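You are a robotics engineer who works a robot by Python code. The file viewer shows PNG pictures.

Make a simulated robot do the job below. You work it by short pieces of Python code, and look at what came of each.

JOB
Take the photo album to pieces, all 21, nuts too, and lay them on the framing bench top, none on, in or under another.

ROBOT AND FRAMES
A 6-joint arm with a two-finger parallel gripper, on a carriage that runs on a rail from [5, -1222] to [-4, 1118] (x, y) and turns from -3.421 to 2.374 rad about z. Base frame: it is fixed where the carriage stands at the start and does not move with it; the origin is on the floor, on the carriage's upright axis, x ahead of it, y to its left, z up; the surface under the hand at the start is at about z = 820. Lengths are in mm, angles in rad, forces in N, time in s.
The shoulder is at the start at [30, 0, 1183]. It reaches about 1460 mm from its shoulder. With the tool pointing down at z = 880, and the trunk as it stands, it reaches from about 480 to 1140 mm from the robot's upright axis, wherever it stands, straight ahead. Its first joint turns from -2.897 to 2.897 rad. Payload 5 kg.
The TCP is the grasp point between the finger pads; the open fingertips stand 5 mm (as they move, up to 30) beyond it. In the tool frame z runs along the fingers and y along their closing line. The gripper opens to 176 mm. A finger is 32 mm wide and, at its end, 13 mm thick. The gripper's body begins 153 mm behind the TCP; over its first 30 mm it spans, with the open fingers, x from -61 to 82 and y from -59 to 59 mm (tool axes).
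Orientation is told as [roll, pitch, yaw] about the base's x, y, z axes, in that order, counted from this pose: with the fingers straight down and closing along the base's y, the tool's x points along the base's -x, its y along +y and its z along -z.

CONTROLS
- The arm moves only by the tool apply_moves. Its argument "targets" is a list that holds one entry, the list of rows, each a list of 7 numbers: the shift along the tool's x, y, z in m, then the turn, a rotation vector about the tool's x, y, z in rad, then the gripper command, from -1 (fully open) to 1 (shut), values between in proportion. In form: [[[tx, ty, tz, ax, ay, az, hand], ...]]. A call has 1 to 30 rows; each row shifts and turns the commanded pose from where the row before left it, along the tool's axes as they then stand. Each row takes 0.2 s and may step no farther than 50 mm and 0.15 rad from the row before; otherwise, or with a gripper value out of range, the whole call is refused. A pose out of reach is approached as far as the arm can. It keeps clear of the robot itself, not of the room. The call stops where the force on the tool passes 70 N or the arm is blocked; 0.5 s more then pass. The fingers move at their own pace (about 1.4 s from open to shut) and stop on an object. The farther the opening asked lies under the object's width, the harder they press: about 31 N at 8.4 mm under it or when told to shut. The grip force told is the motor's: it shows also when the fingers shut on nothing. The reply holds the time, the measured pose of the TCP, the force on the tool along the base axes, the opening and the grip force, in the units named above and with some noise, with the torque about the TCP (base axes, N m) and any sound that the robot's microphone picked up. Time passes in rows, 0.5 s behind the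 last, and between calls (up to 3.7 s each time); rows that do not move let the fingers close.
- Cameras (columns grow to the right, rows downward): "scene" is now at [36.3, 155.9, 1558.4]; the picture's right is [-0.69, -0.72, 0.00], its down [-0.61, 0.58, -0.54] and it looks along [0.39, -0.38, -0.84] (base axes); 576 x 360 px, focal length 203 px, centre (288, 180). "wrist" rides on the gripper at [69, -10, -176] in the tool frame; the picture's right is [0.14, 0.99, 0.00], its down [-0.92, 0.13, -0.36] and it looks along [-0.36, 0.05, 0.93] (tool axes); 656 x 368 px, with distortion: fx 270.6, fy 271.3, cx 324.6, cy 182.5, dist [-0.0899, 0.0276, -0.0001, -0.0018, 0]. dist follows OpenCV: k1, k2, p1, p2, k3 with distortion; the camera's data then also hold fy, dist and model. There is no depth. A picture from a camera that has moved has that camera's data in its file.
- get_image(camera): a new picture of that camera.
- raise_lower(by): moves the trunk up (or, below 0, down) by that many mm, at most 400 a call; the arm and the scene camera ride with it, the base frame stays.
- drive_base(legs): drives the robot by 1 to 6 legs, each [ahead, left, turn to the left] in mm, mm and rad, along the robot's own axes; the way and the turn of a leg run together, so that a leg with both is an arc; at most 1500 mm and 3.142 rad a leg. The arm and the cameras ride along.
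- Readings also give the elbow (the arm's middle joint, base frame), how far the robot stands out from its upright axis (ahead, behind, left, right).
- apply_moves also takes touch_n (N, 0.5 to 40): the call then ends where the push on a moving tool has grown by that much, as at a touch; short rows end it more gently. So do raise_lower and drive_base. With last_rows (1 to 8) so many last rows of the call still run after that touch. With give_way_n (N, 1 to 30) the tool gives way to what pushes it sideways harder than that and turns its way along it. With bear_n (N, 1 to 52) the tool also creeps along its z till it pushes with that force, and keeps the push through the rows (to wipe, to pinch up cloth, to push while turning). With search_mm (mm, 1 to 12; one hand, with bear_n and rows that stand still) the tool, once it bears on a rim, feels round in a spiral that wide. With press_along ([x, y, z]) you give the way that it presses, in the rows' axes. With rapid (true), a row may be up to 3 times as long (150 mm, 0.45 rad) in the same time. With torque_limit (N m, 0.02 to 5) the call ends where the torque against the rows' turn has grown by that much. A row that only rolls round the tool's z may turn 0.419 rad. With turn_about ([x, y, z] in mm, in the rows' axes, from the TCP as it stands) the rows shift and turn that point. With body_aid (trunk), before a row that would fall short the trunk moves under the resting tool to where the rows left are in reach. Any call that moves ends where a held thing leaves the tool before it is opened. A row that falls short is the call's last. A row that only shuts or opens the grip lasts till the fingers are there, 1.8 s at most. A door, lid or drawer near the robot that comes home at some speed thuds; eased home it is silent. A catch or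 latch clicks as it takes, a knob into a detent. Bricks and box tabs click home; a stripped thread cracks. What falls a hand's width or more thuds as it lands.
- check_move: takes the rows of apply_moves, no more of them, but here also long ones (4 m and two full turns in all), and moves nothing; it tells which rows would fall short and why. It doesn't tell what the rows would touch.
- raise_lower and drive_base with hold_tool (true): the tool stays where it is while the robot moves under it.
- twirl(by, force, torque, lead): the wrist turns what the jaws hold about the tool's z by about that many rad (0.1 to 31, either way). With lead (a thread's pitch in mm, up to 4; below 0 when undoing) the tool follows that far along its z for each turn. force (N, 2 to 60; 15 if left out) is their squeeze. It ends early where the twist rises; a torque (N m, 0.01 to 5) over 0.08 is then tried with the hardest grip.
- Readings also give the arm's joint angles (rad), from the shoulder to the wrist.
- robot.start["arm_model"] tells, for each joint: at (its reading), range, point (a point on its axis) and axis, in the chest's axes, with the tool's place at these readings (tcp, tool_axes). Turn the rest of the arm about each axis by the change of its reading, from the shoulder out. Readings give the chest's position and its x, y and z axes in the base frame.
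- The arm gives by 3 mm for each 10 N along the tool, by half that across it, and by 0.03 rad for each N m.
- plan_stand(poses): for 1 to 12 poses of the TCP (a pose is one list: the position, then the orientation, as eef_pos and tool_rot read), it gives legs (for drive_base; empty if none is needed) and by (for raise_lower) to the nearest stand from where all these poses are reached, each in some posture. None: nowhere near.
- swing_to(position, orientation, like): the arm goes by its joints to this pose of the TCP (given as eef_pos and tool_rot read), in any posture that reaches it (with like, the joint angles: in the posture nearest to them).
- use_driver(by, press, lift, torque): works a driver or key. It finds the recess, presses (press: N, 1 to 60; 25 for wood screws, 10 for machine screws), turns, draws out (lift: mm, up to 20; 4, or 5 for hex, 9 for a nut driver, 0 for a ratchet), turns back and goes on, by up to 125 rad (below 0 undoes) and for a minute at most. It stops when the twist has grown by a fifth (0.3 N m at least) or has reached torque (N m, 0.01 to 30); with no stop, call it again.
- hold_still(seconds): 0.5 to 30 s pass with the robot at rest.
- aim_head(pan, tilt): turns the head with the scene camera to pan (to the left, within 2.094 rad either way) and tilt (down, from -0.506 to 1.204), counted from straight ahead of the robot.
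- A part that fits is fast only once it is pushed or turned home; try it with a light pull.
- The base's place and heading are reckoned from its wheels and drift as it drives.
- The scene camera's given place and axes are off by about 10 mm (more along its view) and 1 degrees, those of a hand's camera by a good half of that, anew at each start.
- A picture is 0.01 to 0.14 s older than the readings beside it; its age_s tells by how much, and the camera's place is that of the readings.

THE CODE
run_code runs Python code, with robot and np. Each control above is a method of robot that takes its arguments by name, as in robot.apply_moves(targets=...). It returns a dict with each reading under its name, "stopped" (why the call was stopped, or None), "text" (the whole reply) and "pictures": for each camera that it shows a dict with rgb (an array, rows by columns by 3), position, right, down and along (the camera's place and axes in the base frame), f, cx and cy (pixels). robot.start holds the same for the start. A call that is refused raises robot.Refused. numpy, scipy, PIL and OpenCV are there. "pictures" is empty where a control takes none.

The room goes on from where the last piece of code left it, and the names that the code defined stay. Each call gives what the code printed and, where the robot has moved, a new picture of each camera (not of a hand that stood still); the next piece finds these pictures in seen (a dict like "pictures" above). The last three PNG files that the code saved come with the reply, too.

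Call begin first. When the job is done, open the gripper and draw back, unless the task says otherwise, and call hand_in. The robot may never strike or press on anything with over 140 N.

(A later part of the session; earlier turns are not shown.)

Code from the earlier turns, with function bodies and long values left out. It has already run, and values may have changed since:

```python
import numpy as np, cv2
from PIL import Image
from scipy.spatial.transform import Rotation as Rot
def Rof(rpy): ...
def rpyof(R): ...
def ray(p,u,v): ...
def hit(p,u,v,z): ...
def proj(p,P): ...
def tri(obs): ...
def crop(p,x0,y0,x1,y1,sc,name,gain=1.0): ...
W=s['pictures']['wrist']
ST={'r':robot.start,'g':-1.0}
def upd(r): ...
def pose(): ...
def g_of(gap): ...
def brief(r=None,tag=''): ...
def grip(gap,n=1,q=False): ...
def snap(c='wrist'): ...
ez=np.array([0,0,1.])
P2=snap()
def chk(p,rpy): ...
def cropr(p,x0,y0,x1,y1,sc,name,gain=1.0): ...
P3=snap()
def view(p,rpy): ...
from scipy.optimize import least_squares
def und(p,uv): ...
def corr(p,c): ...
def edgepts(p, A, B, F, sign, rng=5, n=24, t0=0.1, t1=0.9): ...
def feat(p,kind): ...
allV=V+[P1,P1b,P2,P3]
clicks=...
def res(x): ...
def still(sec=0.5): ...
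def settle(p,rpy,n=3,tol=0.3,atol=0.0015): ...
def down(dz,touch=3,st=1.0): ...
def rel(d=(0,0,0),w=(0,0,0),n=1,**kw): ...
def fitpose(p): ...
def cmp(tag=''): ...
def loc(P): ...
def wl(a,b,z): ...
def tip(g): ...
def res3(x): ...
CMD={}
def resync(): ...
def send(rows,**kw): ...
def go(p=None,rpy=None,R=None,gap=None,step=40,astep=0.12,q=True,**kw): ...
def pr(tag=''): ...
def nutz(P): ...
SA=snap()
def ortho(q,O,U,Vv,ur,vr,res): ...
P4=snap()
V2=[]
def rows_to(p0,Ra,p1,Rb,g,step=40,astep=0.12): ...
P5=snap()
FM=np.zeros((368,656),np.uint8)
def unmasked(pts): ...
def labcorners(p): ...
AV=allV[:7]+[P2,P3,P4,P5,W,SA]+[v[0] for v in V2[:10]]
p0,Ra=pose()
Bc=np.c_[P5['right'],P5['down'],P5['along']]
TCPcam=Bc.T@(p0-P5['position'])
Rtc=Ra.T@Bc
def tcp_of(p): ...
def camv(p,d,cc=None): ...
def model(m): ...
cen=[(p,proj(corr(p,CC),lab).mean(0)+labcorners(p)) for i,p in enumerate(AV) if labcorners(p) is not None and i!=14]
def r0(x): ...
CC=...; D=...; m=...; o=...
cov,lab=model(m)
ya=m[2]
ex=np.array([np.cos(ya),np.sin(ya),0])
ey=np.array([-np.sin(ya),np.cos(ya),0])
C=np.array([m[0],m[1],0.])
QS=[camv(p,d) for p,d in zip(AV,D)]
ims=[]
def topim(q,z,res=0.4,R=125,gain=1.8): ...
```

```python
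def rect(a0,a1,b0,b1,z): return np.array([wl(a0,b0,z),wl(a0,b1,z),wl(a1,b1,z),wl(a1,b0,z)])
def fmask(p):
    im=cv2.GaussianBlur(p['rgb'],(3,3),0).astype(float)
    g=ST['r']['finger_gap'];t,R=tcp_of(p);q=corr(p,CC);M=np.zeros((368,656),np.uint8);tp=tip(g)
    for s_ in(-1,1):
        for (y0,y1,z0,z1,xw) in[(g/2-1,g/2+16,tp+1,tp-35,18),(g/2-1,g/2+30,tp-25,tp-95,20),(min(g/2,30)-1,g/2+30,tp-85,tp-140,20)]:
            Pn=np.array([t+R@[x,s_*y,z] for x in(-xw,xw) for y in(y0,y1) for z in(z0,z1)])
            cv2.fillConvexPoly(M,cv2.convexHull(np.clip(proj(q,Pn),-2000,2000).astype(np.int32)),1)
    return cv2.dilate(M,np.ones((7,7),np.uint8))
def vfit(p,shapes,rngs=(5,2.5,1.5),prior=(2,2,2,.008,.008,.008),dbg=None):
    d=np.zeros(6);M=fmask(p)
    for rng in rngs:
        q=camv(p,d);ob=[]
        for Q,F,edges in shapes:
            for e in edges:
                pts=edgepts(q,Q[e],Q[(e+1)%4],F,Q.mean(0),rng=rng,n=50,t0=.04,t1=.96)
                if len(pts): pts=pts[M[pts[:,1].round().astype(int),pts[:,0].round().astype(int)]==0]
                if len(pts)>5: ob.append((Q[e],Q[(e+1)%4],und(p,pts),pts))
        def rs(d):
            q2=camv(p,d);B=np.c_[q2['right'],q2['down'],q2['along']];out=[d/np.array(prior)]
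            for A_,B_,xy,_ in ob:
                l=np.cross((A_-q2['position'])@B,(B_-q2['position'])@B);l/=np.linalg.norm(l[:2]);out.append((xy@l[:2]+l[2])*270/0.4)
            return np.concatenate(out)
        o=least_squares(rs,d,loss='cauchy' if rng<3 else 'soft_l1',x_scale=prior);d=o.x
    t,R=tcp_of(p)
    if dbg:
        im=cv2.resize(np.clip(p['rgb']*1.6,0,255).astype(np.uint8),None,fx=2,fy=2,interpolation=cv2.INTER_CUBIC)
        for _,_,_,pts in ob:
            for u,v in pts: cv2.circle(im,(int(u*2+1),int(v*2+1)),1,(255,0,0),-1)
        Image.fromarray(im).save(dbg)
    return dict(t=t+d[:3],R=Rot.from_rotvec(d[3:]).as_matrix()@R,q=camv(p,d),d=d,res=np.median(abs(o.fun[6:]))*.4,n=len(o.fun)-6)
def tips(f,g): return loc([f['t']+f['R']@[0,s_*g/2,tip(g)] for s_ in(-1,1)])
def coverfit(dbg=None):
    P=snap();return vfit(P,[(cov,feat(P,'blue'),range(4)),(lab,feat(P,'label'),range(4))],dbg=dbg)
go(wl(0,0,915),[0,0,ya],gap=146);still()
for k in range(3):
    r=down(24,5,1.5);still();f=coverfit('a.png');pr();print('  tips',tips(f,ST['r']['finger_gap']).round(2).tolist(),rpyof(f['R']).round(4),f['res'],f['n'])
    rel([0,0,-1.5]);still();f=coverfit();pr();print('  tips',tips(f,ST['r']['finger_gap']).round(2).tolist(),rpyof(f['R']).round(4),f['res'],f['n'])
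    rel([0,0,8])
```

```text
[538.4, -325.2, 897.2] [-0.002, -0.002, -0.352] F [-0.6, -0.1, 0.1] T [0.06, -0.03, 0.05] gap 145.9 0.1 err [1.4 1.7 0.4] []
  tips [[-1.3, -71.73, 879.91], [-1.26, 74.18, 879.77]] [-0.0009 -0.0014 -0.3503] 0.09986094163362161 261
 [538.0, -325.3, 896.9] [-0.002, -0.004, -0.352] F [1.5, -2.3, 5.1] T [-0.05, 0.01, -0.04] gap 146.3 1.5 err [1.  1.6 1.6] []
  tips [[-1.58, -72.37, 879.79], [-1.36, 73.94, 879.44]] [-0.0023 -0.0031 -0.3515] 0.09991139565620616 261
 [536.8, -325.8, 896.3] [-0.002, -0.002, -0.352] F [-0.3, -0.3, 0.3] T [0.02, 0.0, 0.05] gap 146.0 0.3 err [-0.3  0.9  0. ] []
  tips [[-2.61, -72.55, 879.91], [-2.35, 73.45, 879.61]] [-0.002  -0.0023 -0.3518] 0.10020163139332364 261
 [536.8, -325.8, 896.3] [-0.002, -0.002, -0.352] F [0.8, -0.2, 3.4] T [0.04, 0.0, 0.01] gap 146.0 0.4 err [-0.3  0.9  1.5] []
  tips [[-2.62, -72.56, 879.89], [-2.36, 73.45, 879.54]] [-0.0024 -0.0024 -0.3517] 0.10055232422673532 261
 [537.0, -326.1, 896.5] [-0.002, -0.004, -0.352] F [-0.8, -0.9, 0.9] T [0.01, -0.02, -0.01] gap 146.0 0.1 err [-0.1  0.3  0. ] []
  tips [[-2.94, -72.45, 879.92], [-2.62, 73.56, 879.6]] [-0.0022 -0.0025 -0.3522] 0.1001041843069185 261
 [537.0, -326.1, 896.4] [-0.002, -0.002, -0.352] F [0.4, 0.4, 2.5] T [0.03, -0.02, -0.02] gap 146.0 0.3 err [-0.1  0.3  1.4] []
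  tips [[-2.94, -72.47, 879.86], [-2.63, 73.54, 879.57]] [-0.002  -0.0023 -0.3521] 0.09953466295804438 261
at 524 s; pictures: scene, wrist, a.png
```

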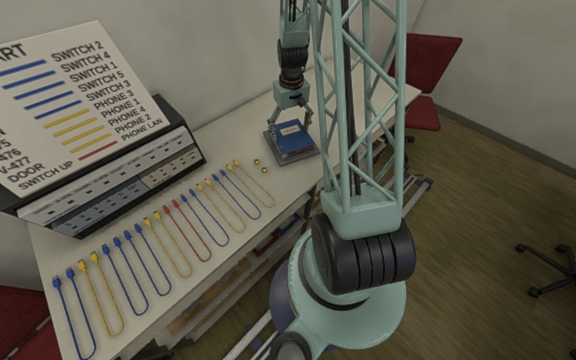

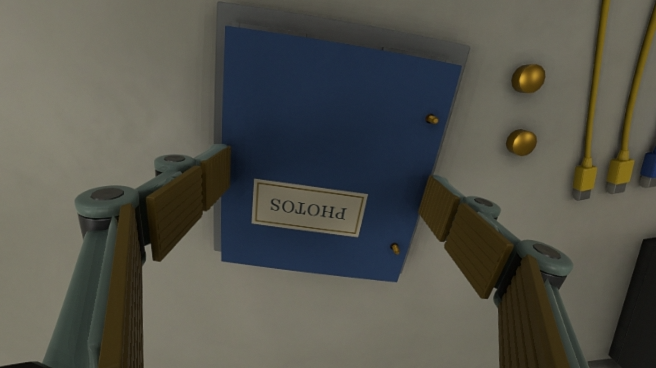

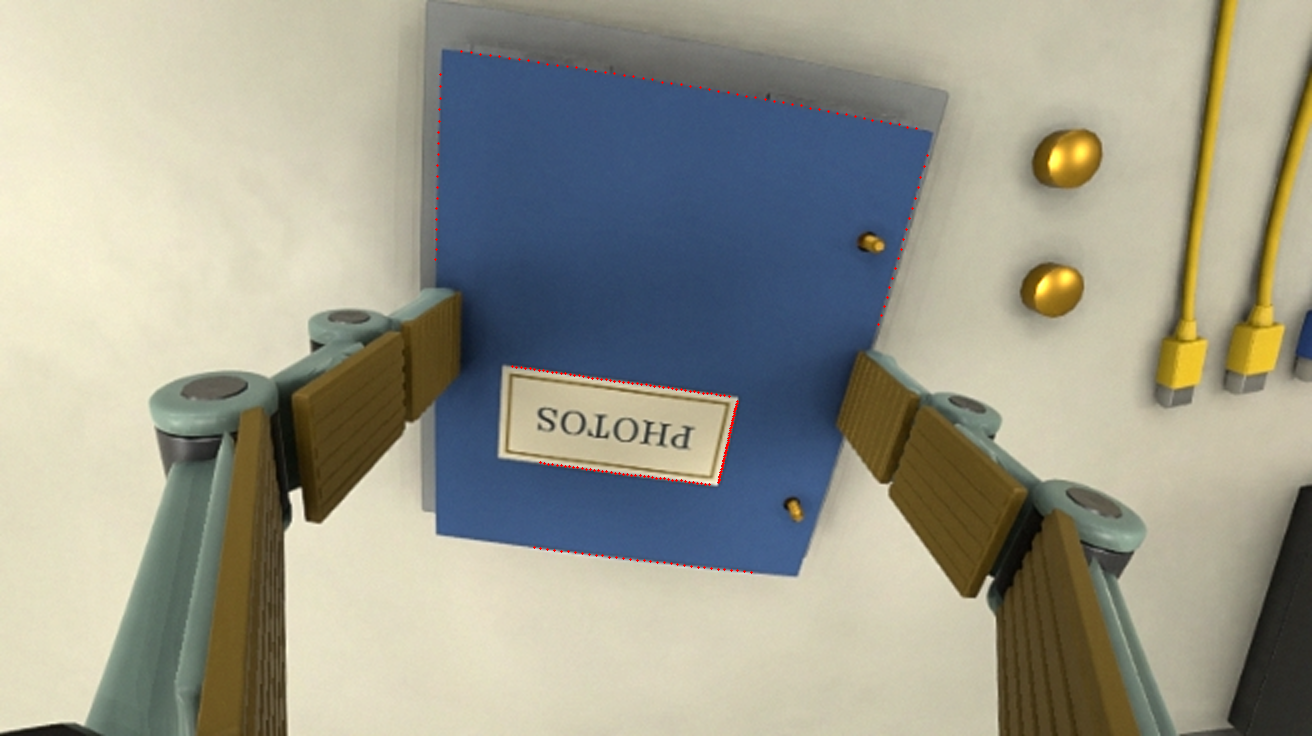

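```python
DZ=1.95
def tips(f,g): return loc([f['t']+f['R']@[0,s_*g/2,tip(g)-DZ] for s_ in(-1,1)])
def nudge(dp=(0,0,0),w=(0,0,0)):
    R=CMD['R'];row=[*(R.T@np.array(dp,float)/1000),*(R.T@np.array(w,float)),ST['g']]
    r=send([row,[0,0,0,0,0,0,ST['g']]]);return r
def servo(fit,tgt,g,yaw=0,tol=(2,1.0,0.5),tilt=0.7,n=14,zlim=None,v=True):
    tgt=np.array(tgt,float)
    for i in range(n):
        f=fit();T=tips(f,g);e=tgt-T.mean(0)
        w=Rot.from_matrix(Rof([0,0,ya+yaw])@f['R'].T).as_rotvec();wa,wb,wz=w@ex,w@ey,w[2]
        ok=(abs(e)<=tol).all() and abs(wa)*155<=tilt and abs(wb)<0.008 and abs(wz)<0.008
        if v: print(i,'tips',T.round(1).tolist(),'e',e.round(1),'w',(np.array([wa,wb,wz])*1000).round(1),'res',round(f['res'],2),f['n'],'F',ST['r']['force'])
        if ok: return f,True
        dp=(e[0]*ex+e[1]*ey+e[2]*ez)
        dp=np.clip(dp,-6,6)*(0.9 if i==0 else 0.55)
        nudge(dp,np.clip(w,-.02,.02)*0.7)
    return f,False
go(wl(0,0.5,900),[0,0,ya],gap=176);still()
go(wl(0,0.5,887.5),[0,0,ya],step=3,touch_n=4);still()
f,ok=servo(coverfit,(0,0.5,878.5),162);print(ok)
```

```text
0 tips [[-1.6, -81.0, 877.9], [-1.3, 81.0, 878.2]] e [1.4 0.5 0.5] w [-2.2 -5.9  2.1] res 0.1 295 F [-0.4, 0.3, 0.1]
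True
at 527 s; pictures: scene, wrist
```

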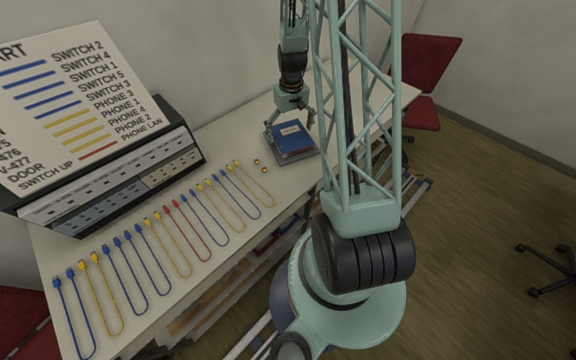

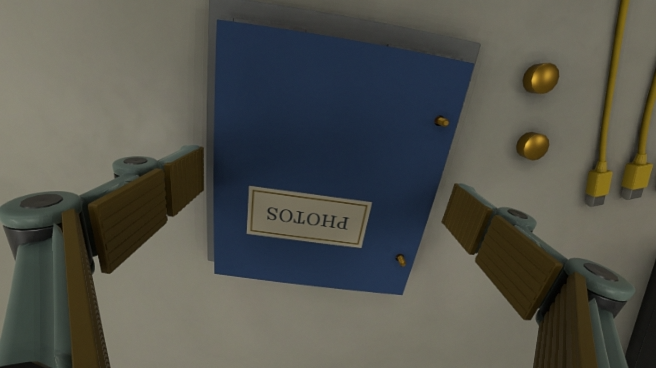

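```python
grip(166,q=True);pr()
grip(158.5,q=True);still();pr()
f=coverfit();print(tips(f,ST['r']['finger_gap']).round(1))
r=rel([0,0,5],n=5,touch_n=6);pr(r['stopped'])
P=snap();crop(P,150,0,520,330,3,'a.png',1.5)
```

```text
[539.1, -326.5, 888.7] [0.002, 0.005, -0.35] F [0.0, 0.3, 0.8] T [0.02, -0.01, 0.01] gap 166.1 0.1 err [1.5 0.  1. ] []
 [537.8, -326.5, 889.0] [-0.017, 0.001, -0.354] F [0.4, 0.8, 7.2] T [-0.44, 0.14, -0.1] gap 160.0 4.4 err [0.2 0.  1.3] []
[[ -1.7 -81.  880.9]
 [ -1.3  78.9 875.5]]
stopped in row 5: the held thing left the tool; the commanded pose is now the measured one [538.8, -325.3, 892.1] [-0.005, 0.004, -0.352] F [-0.8, -0.8, 1.2] T [0.01, 0.0, -0.05] gap 158.9 0.1 err [0. 0. 0.] []
at 532 s; pictures: scene, wrist, a.png
```

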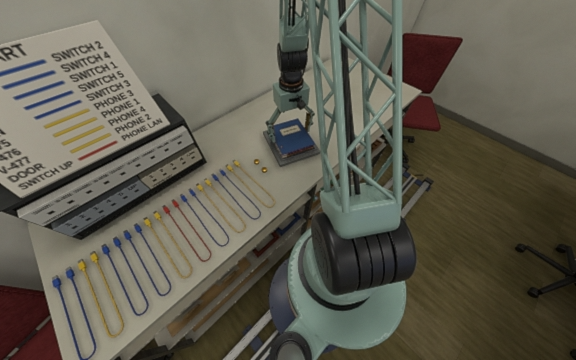

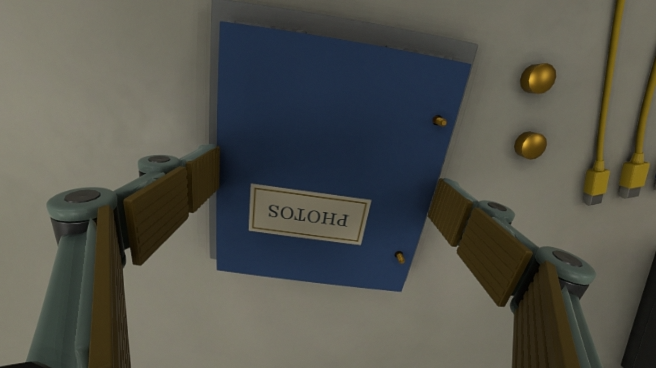

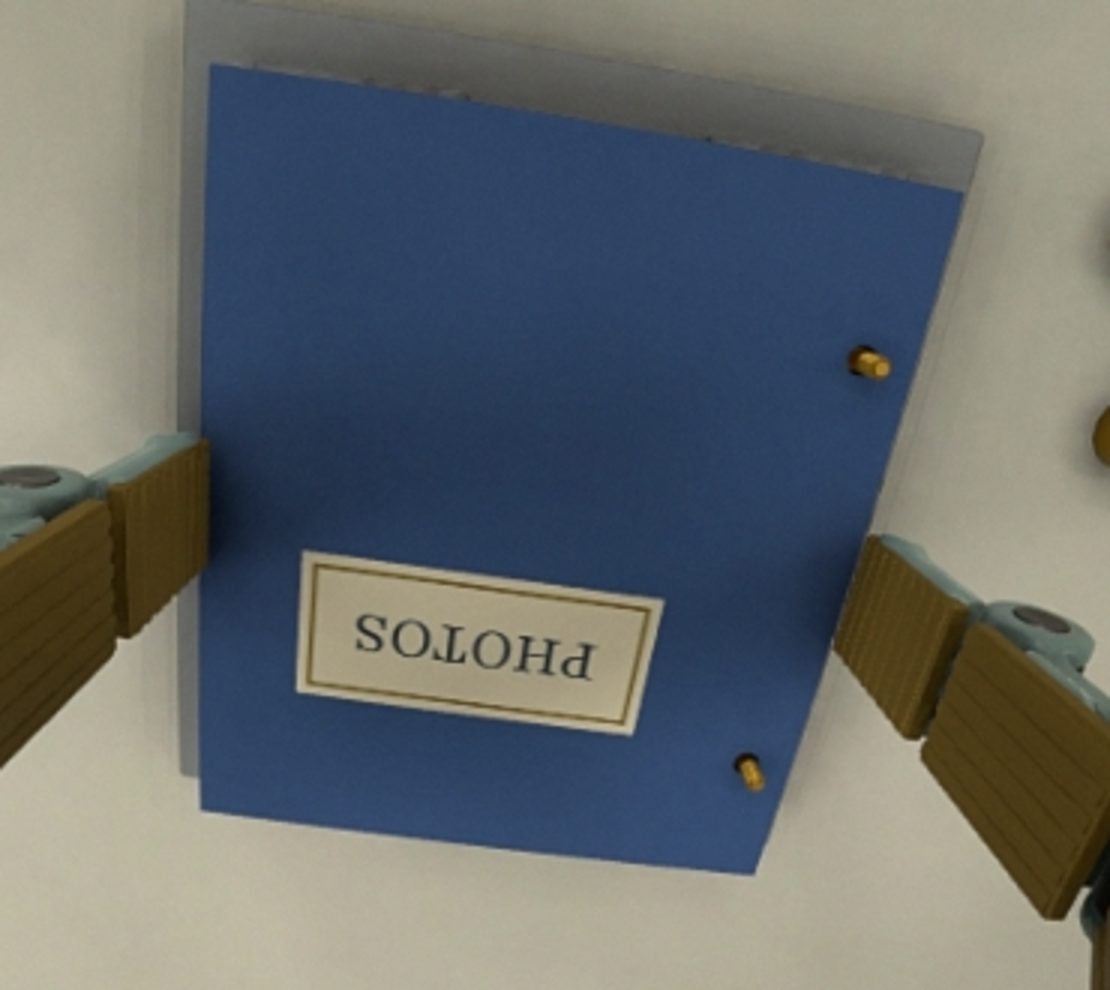

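```python
grip(176,q=True);still()
jig=rect(-115,115,-102,102,840.1)
def jigdims(P,q):
    F=-feat(P,'g');out=[];M=fmask(P)
    for e in range(4):
        pts=edgepts(q,jig[e],jig[(e+1)%4],F,jig.mean(0),rng=3,n=50,t0=.04,t1=.96)
        if len(pts): pts=pts[M[pts[:,1].round().astype(int),pts[:,0].round().astype(int)]==0]
        if len(pts)>5:
            L=loc([hit(q,u,v,840.1) for u,v in pts]);k=e%2;pf=np.polyfit(L[:,1-k],L[:,k],1);out.append((e,round(np.median(L[:,k]),2),round(pf[0],4),len(pts)))
    return out
print(jigdims(P5,QS[10]))
f=coverfit();print(jigdims(f['q'],f['q']),f['d'])
go(wl(0,0,886),[0,0,ya],step=2,touch_n=4);grip(168,q=True)
f,ok=servo(coverfit,(0,0,877.0),162,tol=(2,0.7,0.5));print(ok)
print(tips(coverfit(),162).round(1))
```

```text
[(0, np.float64(-115.44), np.float64(0.0051), 42), (1, np.float64(103.26), np.float64(-0.0029), 38), (2, np.float64(115.56), np.float64(-0.0156), 33), (3, np.float64(-102.49), np.float64(-0.0041), 37)]
[(0, np.float64(-114.79), np.float64(0.0057), 38), (1, np.float64(102.42), np.float64(0.0003), 34), (2, np.float64(114.1), np.float64(-0.0117), 32), (3, np.float64(-103.08), np.float64(-0.0005), 26)] [ 0.19698454 -1.02652239 -0.52066838 -0.00233304 -0.00123467  0.00141033]
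0 tips [[-2.4, -83.4, 874.9], [-2.0, 78.6, 876.0]] e [2.2 2.4 1.5] w [-6.9 -1.7  2. ] res 0.1 263 F [0.1, -0.9, -0.3]
1 tips [[-0.6, -82.0, 877.7], [-0.3, 80.0, 876.9]] e [ 0.4  1.  -0.3] w [5.  3.7 1.7] res 0.1 263 F [0.1, -0.6, 0.1]
2 tips [[0.1, -81.5, 877.6], [-0.8, 80.5, 877.2]] e [ 0.3  0.5 -0.4] w [ 2.8 -3.4 -5.8] res 0.1 269 F [0.7, -0.3, -0.4]
True
[[ 1.000e-01 -8.140e+01  8.776e+02]
 [-8.000e-01  8.060e+01  8.772e+02]]
at 536 s; pictures: scene, wrist
```

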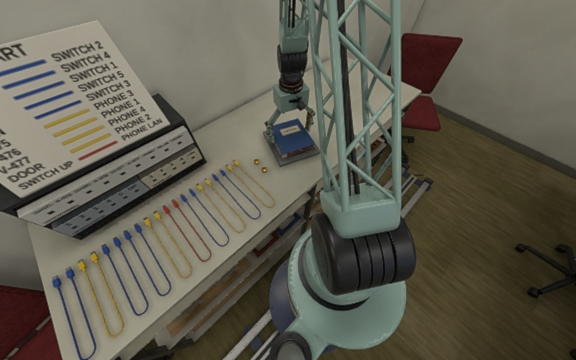

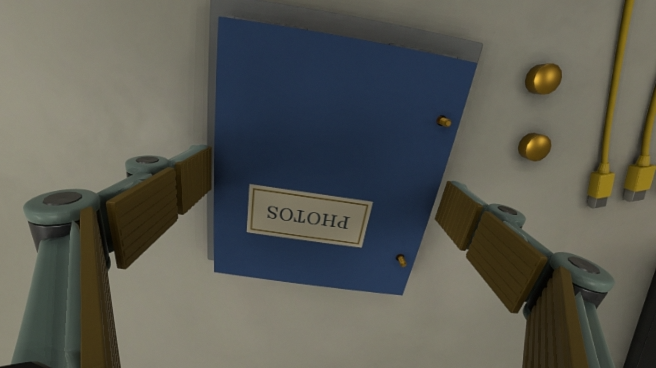

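```python
def drawtips(P,name,box=(170,110,490,250),sc=4):
    t,R=tcp_of(P);q=corr(P,CC);g=ST['r']['finger_gap']
    x0,y0,x1,y1=box
    im=cv2.resize(np.clip(P['rgb'][y0:y1,x0:x1]*1.7,0,255).astype(np.uint8),None,fx=sc,fy=sc,interpolation=cv2.INTER_CUBIC)
    for s_ in(-1,1):
        for u,v in proj(q,[t+R@[x,s_*g/2,tip(g)-DZ] for x in(-16,0,16)]):
            cv2.circle(im,(int((u+.5-x0)*sc),int((v+.5-y0)*sc)),2,(255,0,0),-1)
    Image.fromarray(im).save(name)
drawtips(snap(),'a.png')
grip(158,q=True);pr();still();pr()
f=coverfit();print(tips(f,ST['r']['finger_gap']).round(1),f['d'])
drawtips(snap(),'b.png')
```

```text
[539.9, -326.3, 887.7] [-0.003, 0.007, -0.345] F [0.1, -0.2, 0.1] T [0.04, 0.03, -0.01] gap 162.2 12.4 err [-0.3 -0.7  0.3] []
 [539.9, -326.3, 887.7] [-0.003, 0.007, -0.345] F [-1.4, -0.7, -0.1] T [0.08, 0.05, -0.02] gap 162.2 11.4 err [-0.3 -0.7  0.3] []
[[ 2.000e-01 -8.300e+01  8.775e+02]
 [-3.000e-01  7.920e+01  8.775e+02]] [-3.45971976e-01 -2.99011327e+00  6.89975052e-01 -4.29114930e-04
  1.66741958e-03 -1.64021202e-03]
at 537 s; pictures: scene, wrist, a.png, b.png
```

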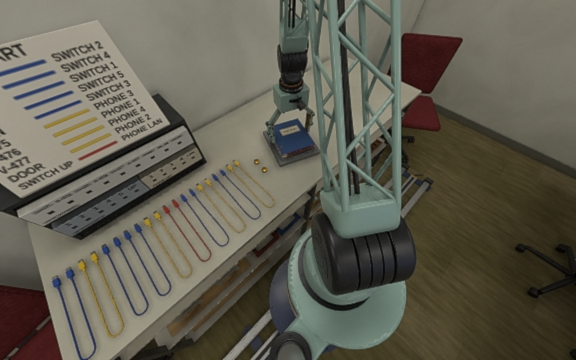

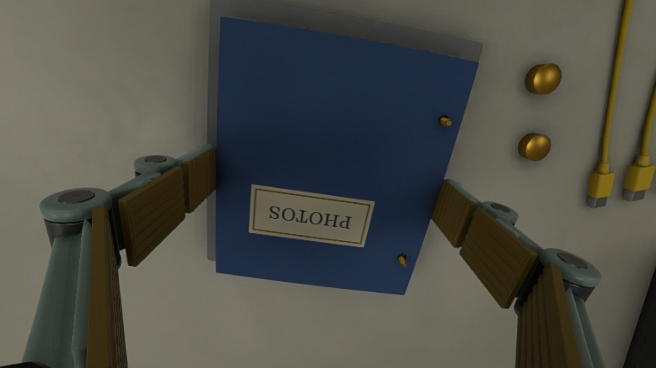

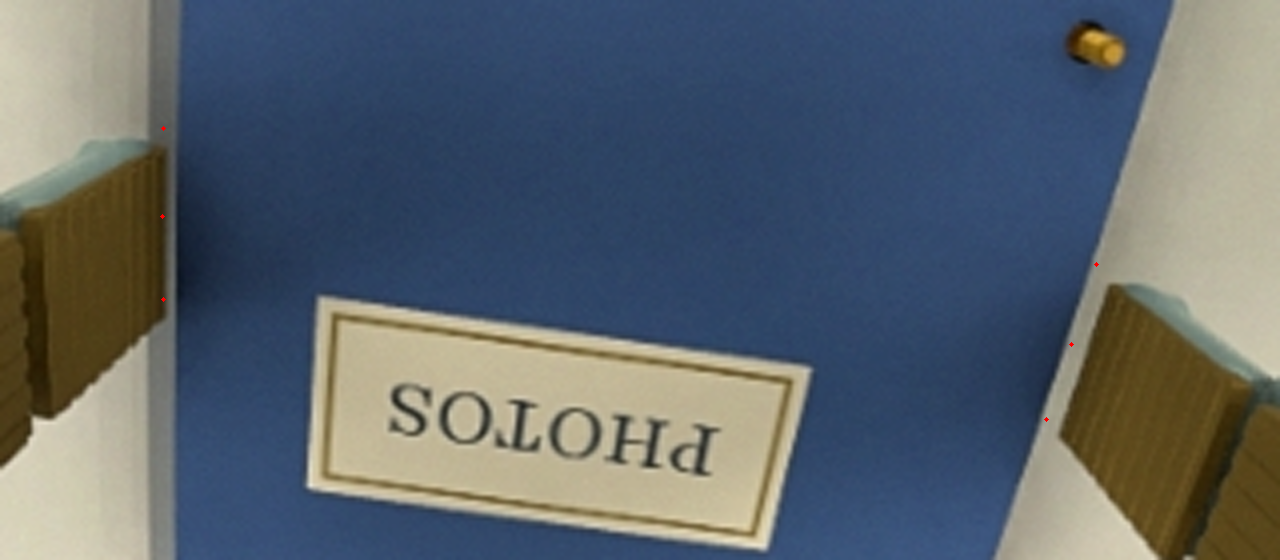

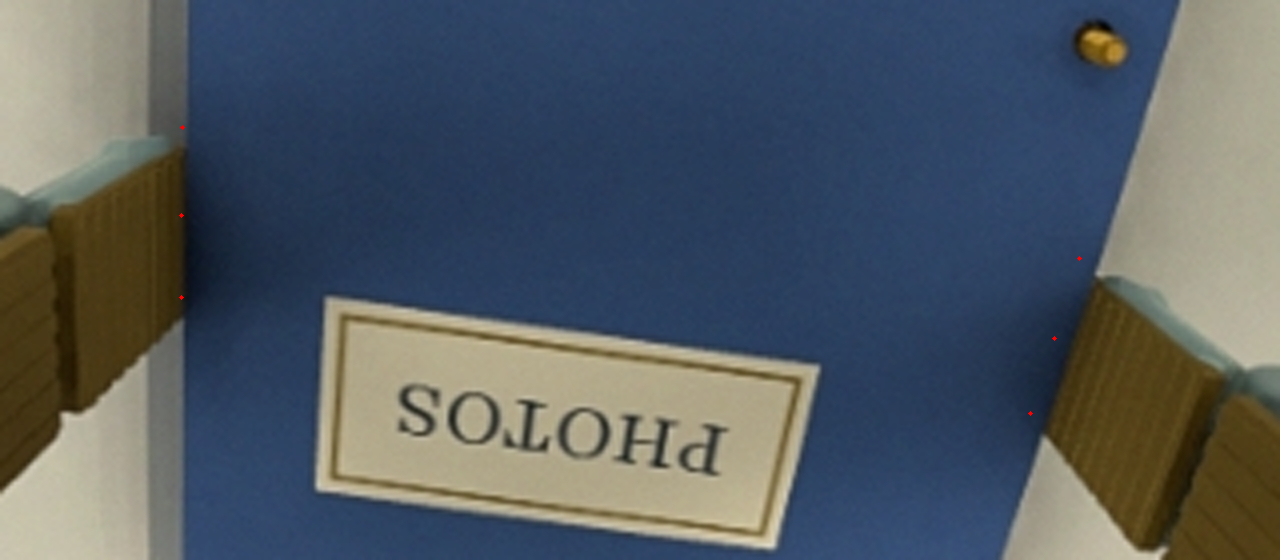

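```python
OFF=np.array([-3.5,1.9,0])
def tips(f,g): return loc([f['t']+f['R']@(OFF+[0,s_*g/2,tip(g)-DZ]) for s_ in(-1,1)])
r=rel([0,0,6],n=6,touch_n=6);pr(r['stopped'])
if not r['stopped']:
    r=rel([0,0,18],n=12,touch_n=6);pr(r['stopped'])
still();pr()
P=snap();crop(P,150,0,520,330,3,'a.png',1.5)
```

```text
stopped in row 6: the force on the tool changed by as much as was asked; the commanded pose now lies on the row's line, as far along as the tool got [539.0, -327.8, 889.0] [-0.005, 0.005, -0.35] F [-1.4, -2.3, -0.4] T [0.01, -0.04, -0.01] gap 162.2 12.0 err [-1.2 -2.2 -0. ] []
 [539.1, -327.8, 888.9] [-0.005, 0.005, -0.35] F [-2.8, -3.1, 0.3] T [0.0, -0.02, -0.03] gap 162.2 12.3 err [-1.1 -2.2 -0.1] []
at 539 s; pictures: scene, wrist, a.png
```

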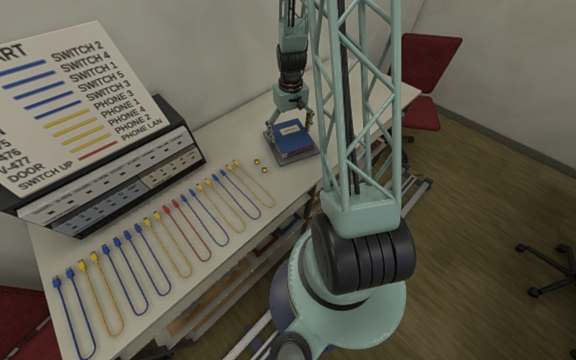

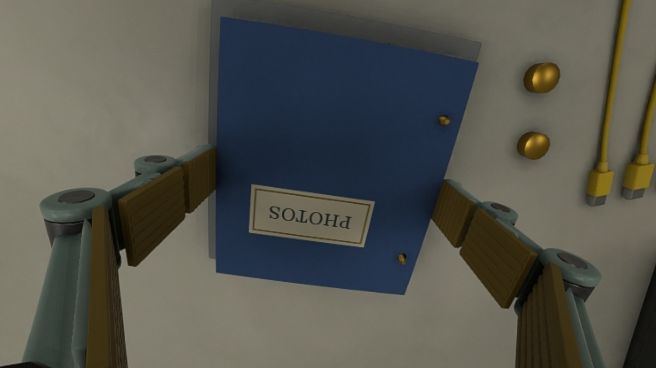

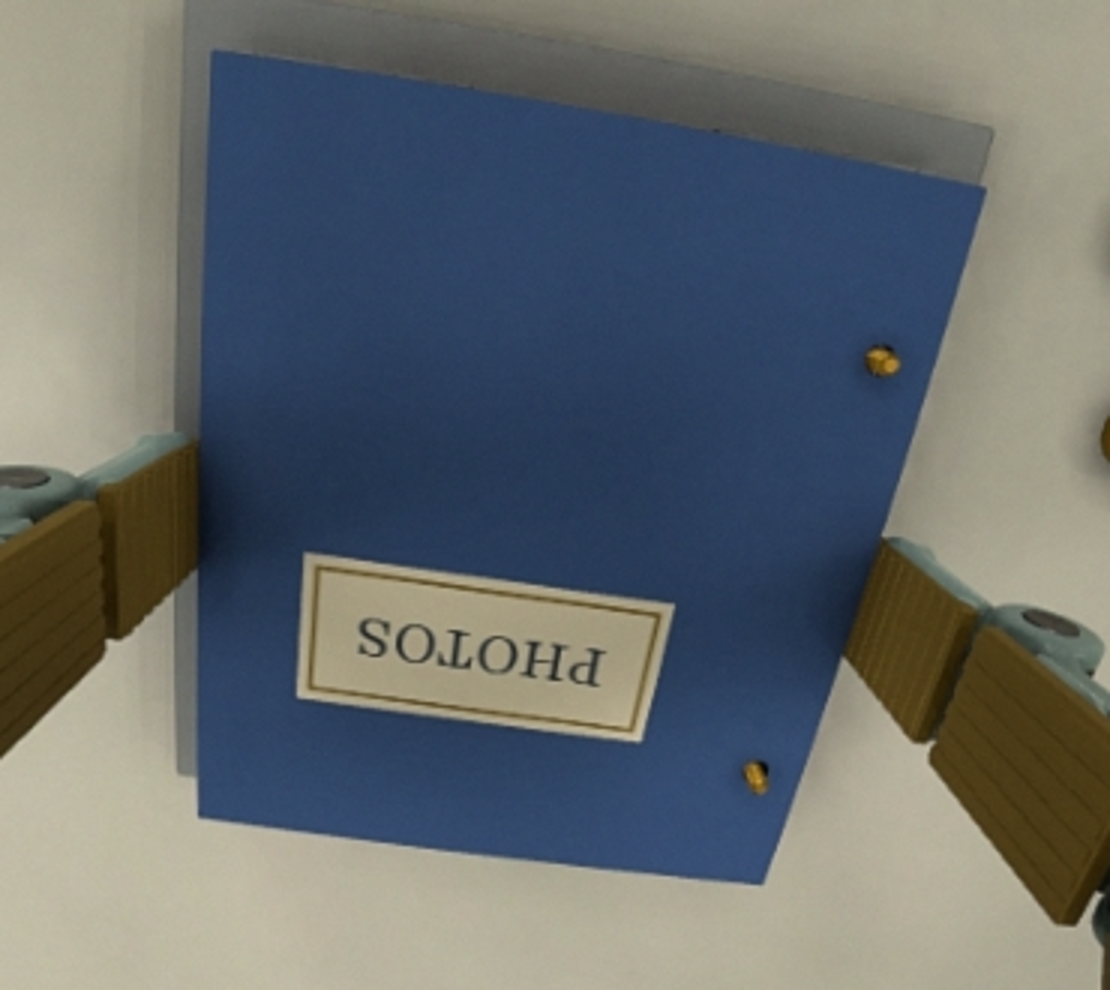

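```python
def meanF():
    r=ST['r']
    for l in r['text'].split('\n'):
        if l.startswith('mean force'): return np.array(eval(l.split(':')[1]))
    return np.array(r['force'])
def stepz(dp):
    R=CMD['R'];z=[0,0,0,0,0,0,ST['g']]
    return send([[*(R.T@np.array(dp,float)/1000),0,0,0,ST['g']],z,z,z])
stepz([-1.3,-2.6,0]);pr();print(meanF())
for i in range(8):
    F=meanF();lat=np.r_[F[:2],0];lat=lat*0.25 if np.linalg.norm(lat)>0.8 else lat*0
    r=stepz(lat+[0,0,1.5]);pr(r['stopped']);print('   ',meanF())
    if r['stopped'] or meanF()[2]<-7: break
P=snap();crop(P,150,0,520,330,3,'a.png',1.5)
```

```text
[537.7, -327.8, 889.1] [-0.005, 0.005, -0.35] F [0.0, -0.4, -0.8] T [0.01, 0.01, -0.04] gap 162.2 12.2 err [-1.   0.3  0.1] []
[ 0.1   0.09 -0.88]
None [539.4, -327.9, 890.8] [-0.005, 0.005, -0.35] F [0.6, 0.3, -0.6] T [0.0, -0.03, 0.0] gap 162.2 12.1 err [0.6 0.2 0.2] []
    [ 0.33  0.1  -1.07]
None [538.0, -327.6, 891.9] [-0.004, 0.005, -0.348] F [1.2, -0.4, -0.4] T [0.0, -0.02, -0.03] gap 162.2 12.2 err [-0.7  0.4 -0.1] []
    [ 1.71 -0.28 -0.68]
None [537.3, -327.6, 892.4] [-0.006, 0.004, -0.347] F [-0.4, 0.9, -0.6] T [0.03, -0.02, -0.02] gap 162.2 11.8 err [-1.5  0.4 -1. ] []
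    [ 0.04 -0.16 -1.05]
None [539.9, -327.7, 895.3] [-0.006, 0.004, -0.347] F [0.0, 1.8, -0.3] T [-0.01, 0.0, -0.01] gap 162.2 11.9 err [0.9 0.3 0.4] []
    [ 0.04  0.25 -1.04]
None [538.7, -327.4, 897.1] [-0.006, 0.004, -0.347] F [-0.9, -0.8, 0.0] T [-0.01, 0.0, 0.0] gap 162.2 11.6 err [-0.3  0.5  0.6] []
    [-0.25 -0.04 -0.81]
None [539.2, -328.2, 898.3] [-0.006, 0.004, -0.347] F [0.6, 0.1, -1.6] T [0.0, 0.02, -0.01] gap 162.2 11.5 err [ 0.2 -0.3  0.2] []
    [-0.28  0.1  -0.7 ]
None [538.5, -328.4, 900.8] [-0.006, 0.004, -0.347] F [-0.8, -0.2, -0.9] T [-0.01, -0.01, 0.05] gap 162.2 11.8 err [-0.4 -0.4  1. ] []
    [ 0.04  0.15 -1.33]
None [537.3, -328.6, 902.3] [-0.006, 0.004, -0.347] F [0.2, -0.6, -0.8] T [-0.01, 0.01, -0.01] gap 162.2 11.7 err [-1.4 -0.5  0.9] []
    [ 0.18  0.09 -0.7 ]
at 548 s; pictures: scene, wrist, a.png
```

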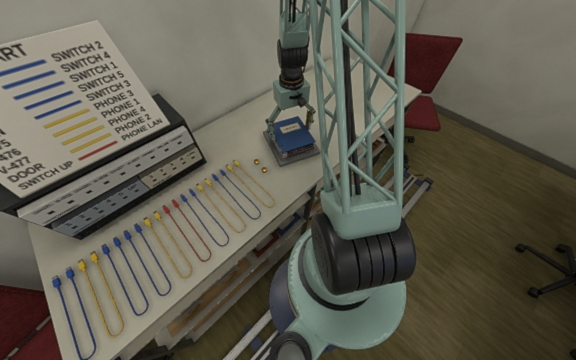

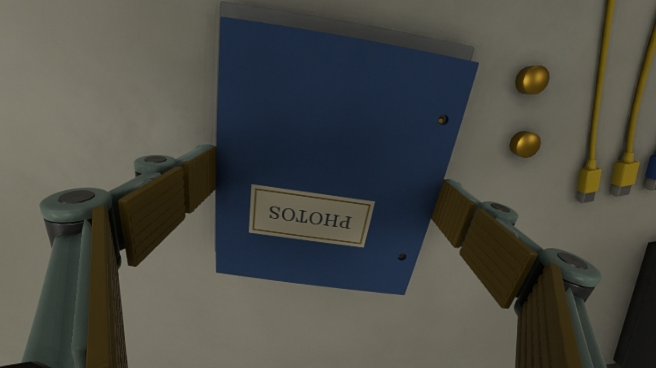

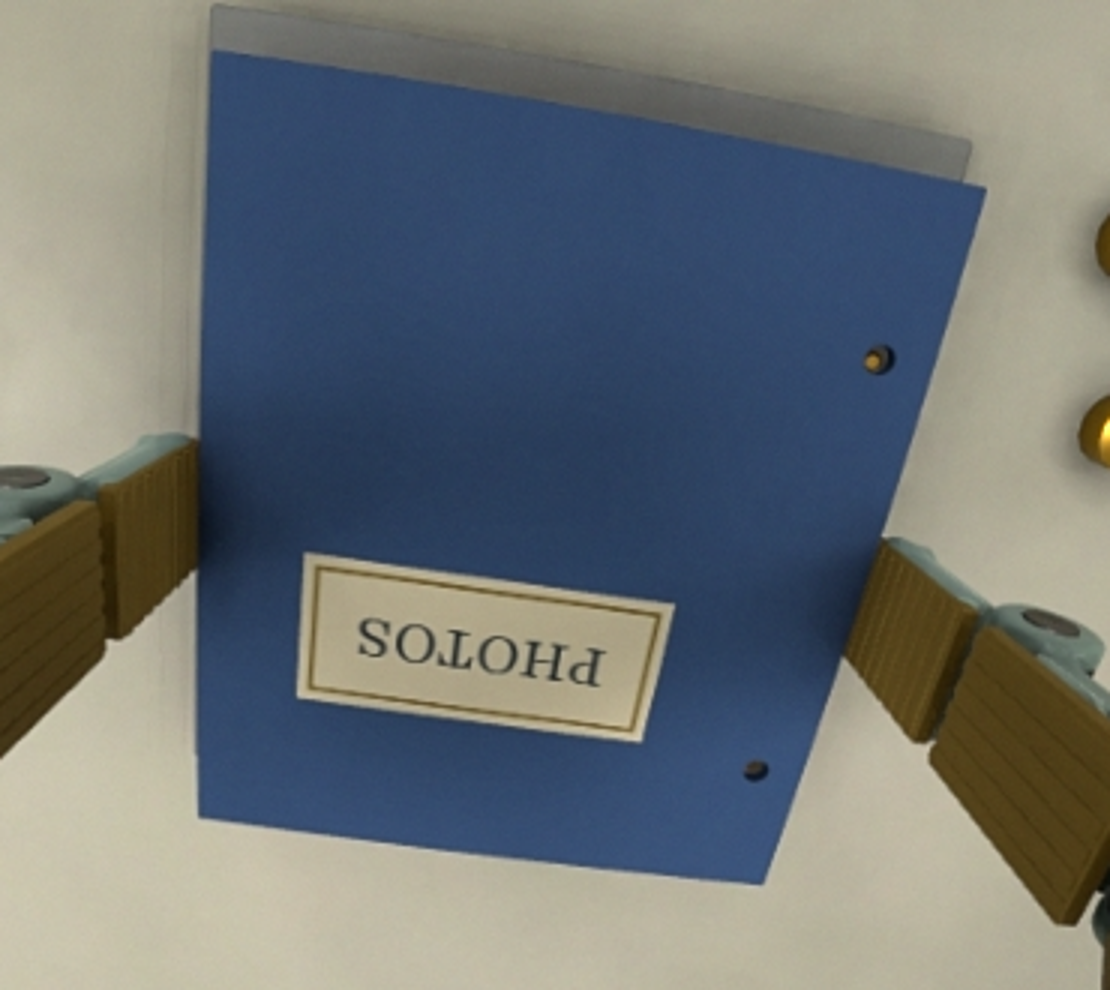

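```python
yb=-0.028
eu=np.array([np.cos(yb),np.sin(yb),0]);ev=np.array([-np.sin(yb),np.cos(yb),0]);B0=np.array([285,-1215,0.])
def bn(u,v,z): return B0+u*eu+v*ev+z*ez
def carry_place(u,v,W,zc=925,yaw=None,openby=9):
    yaw=yb if yaw is None else yaw
    p=CMD['p'].copy();p[2]=max(zc+tip(W),p[2]);r=go(p,step=10)
    if r['stopped']: return False
    r=go(bn(u,v,p[2]),[0,0,yaw],step=25,astep=0.05)
    if r['stopped'] or 'out of reach' in r['text']: return False
    r=go(bn(u,v,820+tip(W)+14),[0,0,yaw],step=15);still();pr('over')
    if r['stopped'] or 'out of reach' in r['text']: return False
    r=down(22,2.5,1.0);pr('down '+str(r['stopped'])[:40])
    if not r['stopped'] or 'as was asked' not in r['stopped']: return False
    if r['eef_pos'][2]>820+tip(W)+5: print('HIGH');return False
    grip(min(176,W+openby),q=True);still();pr('open')
    rel([0,0,15],n=3);go(bn(u,v,960))
    return True
rel([0,0,12],n=4)
print(carry_place(320,290,162))
```

```text
over [612.2, -933.0, 845.5] [0.0, -0.006, -0.031] F [-0.2, -0.4, -0.4] T [0.02, -0.01, 0.0] gap 162.2 12.1 err [-0.7  0.9  0.7] []
down stopped in row 16: the force on the tool [614.3, -932.4, 830.7] [0.0, -0.004, -0.031] F [0.0, 0.1, -0.6] T [0.04, 0.0, 0.01] gap 162.2 11.6 err [ 1.5  1.5 -0. ] []
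open [612.6, -933.2, 830.7] [0.0, -0.004, -0.031] F [0.3, 0.5, 1.2] T [0.03, -0.01, 0.02] gap 170.4 0.0 err [-0.2  0.7 -0. ] []
True
at 565 s; pictures: scene, wrist
```

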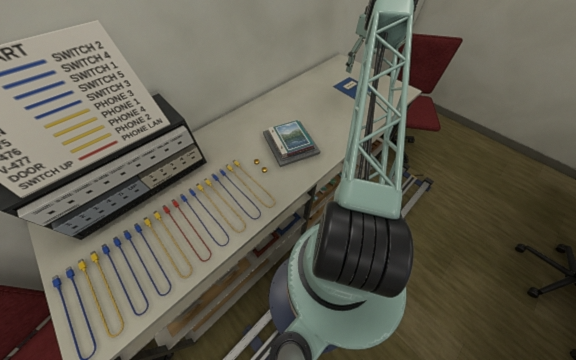

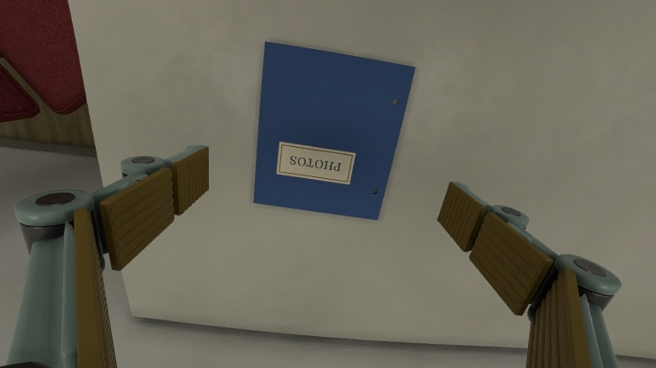

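```python
go(wl(0,0,960),[0,0,ya],gap=176)
jig=rect(-115,115,-102.6,102.6,840.1)
def jigfit(dbg=None,P=None,edges=(0,1,3)):
    P=P or snap();return vfit(P,[(jig,-feat(P,'g'),edges)],dbg=dbg,prior=(1,1,1,.003,.003,.003))
go(wl(0,0,935),[0,0,ya]);still();f=jigfit();print(f['d'],f['res']);qA=f['q']
go(wl(0,60,935),[0,0,ya]);still();f=jigfit();print(f['d'],f['res']);qB=f['q']
Image.fromarray(np.hstack([topim(qA,875.6,gain=1.5),topim(qB,878,gain=1.5)])).save('a.png')
go(wl(0,-150,1000),[0,0,ya+np.pi/2])
go(wl(0,-95,900),[0,-0.85,ya+np.pi/2]);still();P6=snap();pr()
go(wl(0,-150,1000),[0,0,ya+np.pi/2])
cropr(P6,170,60,500,260,4,'b.png',1.6)
```

```text
[ 2.66703707e-01 -6.57401734e-01 -1.19197001e+00 -3.42189594e-04
  4.21452249e-04  1.47623148e-03] 0.10666769971596712
[ 1.84291609e+00 -2.61450295e-01 -1.17071098e+00 -7.56215385e-03
  1.16947219e-04  2.32766147e-03] 0.1225538098575854
 [505.6, -416.7, 900.7] [-0.001, -0.851, 1.217] F [0.2, -0.6, 0.3] T [-0.02, 0.01, 0.01] gap 175.6 0.0 err [ 0.8 -0.3  0.5] []
at 579 s; pictures: scene, wrist, a.png, b.png
```

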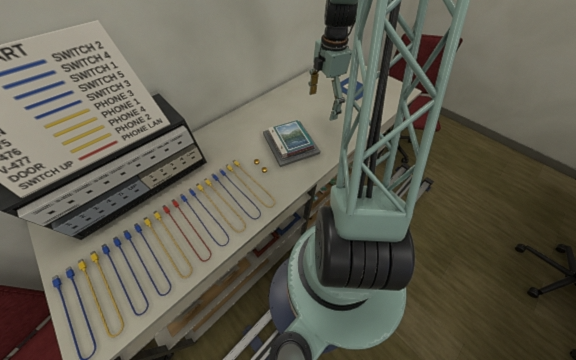

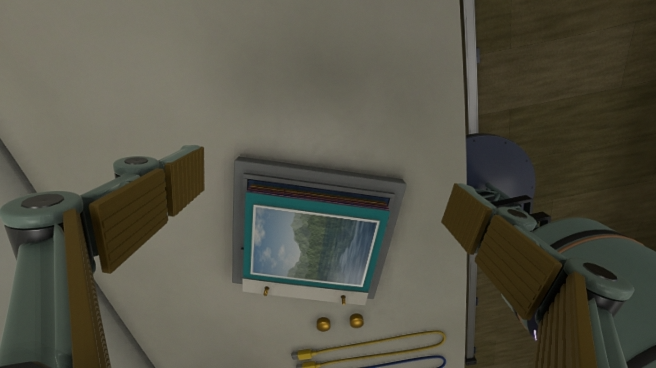

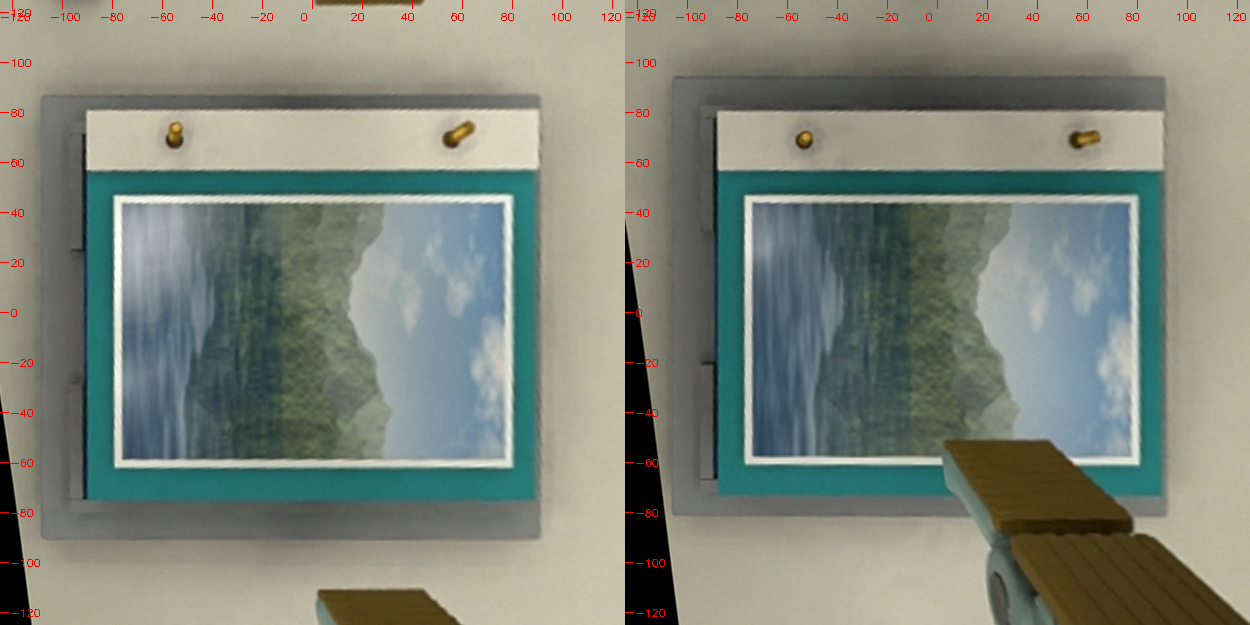

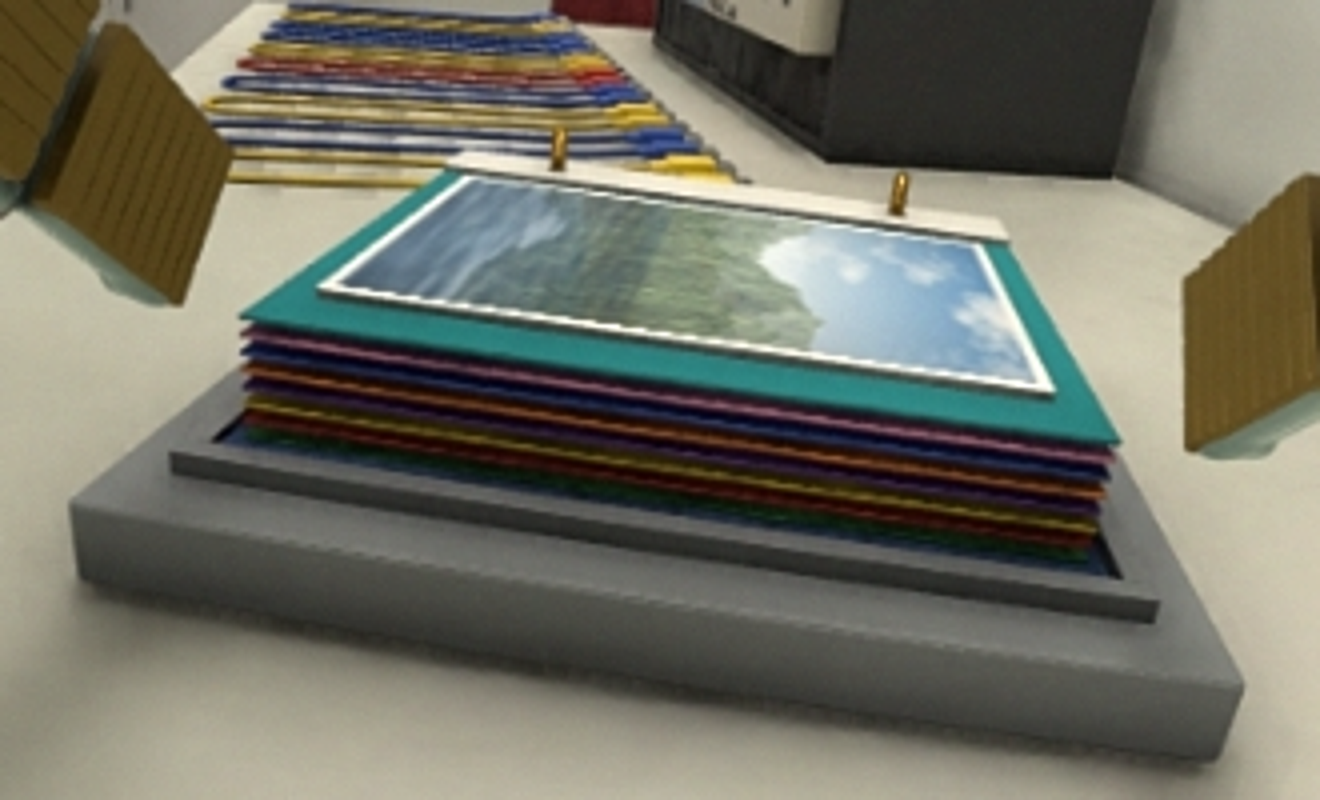

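```python
go(wl(0,60,960),[0,0,ya],gap=30)
photo=lambda z: rect(-79,79,-61.5,46.4,z)
def fitA(z,dbg=None):
    P=snap();G=feat(P,'g');mn=P['rgb'].astype(float).min(2)
    return vfit(P,[(jig,-G,(0,1,3)),(photo(z),mn,range(4))],rngs=(3,2,1.5),dbg=dbg,prior=(1,1,1,.004,.004,.004))
for b in [10,69,66.5]:
    go(wl(0,b,920),[0,0,ya]);still()
    f,ok=servo(lambda:fitA(877.7),(0,b,882),30,tol=(3,0.6,3),tilt=2,v=False)
    r=down(12,2.5,0.7);still();f=fitA(877.7,'a.png');pr();print(b,ok,tips(f,30).round(2).tolist(),f['res'],f['d'].round(3))
    rel([0,0,10])
```

```text
[540.0, -318.5, 906.6] [0.003, -0.007, -0.35] F [0.1, -0.2, 1.2] T [0.01, 0.02, -0.03] gap 29.5 0.1 err [ 1.5 -0.4 -0.1] []
10 True [[1.04, -4.96, 876.54], [0.99, 25.04, 876.4]] 0.14218260633174662 [ 0.543  0.255 -0.641 -0.007  0.004  0.004]
 [557.5, -262.7, 906.5] [-0.002, 0.0, -0.35] F [0.1, -0.3, 0.0] T [0.0, 0.01, 0.05] gap 29.5 0.0 err [-1.4  0.7 -0. ] []
69 True [[0.05, 53.16, 875.64], [0.14, 83.17, 875.58]] 0.19703571710570716 [ 2.466e+00 -7.380e-01 -1.640e+00 -1.000e-03  8.000e-03 -2.000e-03]
 [557.6, -266.5, 905.4] [0.006, -0.003, -0.352] F [0.2, 0.4, 1.3] T [-0.04, -0.01, -0.01] gap 29.5 0.1 err [ 0.1 -1.3  0.1] []
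66.5 True [[0.24, 51.13, 875.86], [0.26, 81.13, 876.03]] 0.11396903226446153 [ 1.69e+00  6.00e-03 -1.48e+00  0.00e+00  5.00e-03  1.00e-03]
at 602 s; pictures: scene, wrist, a.png
```

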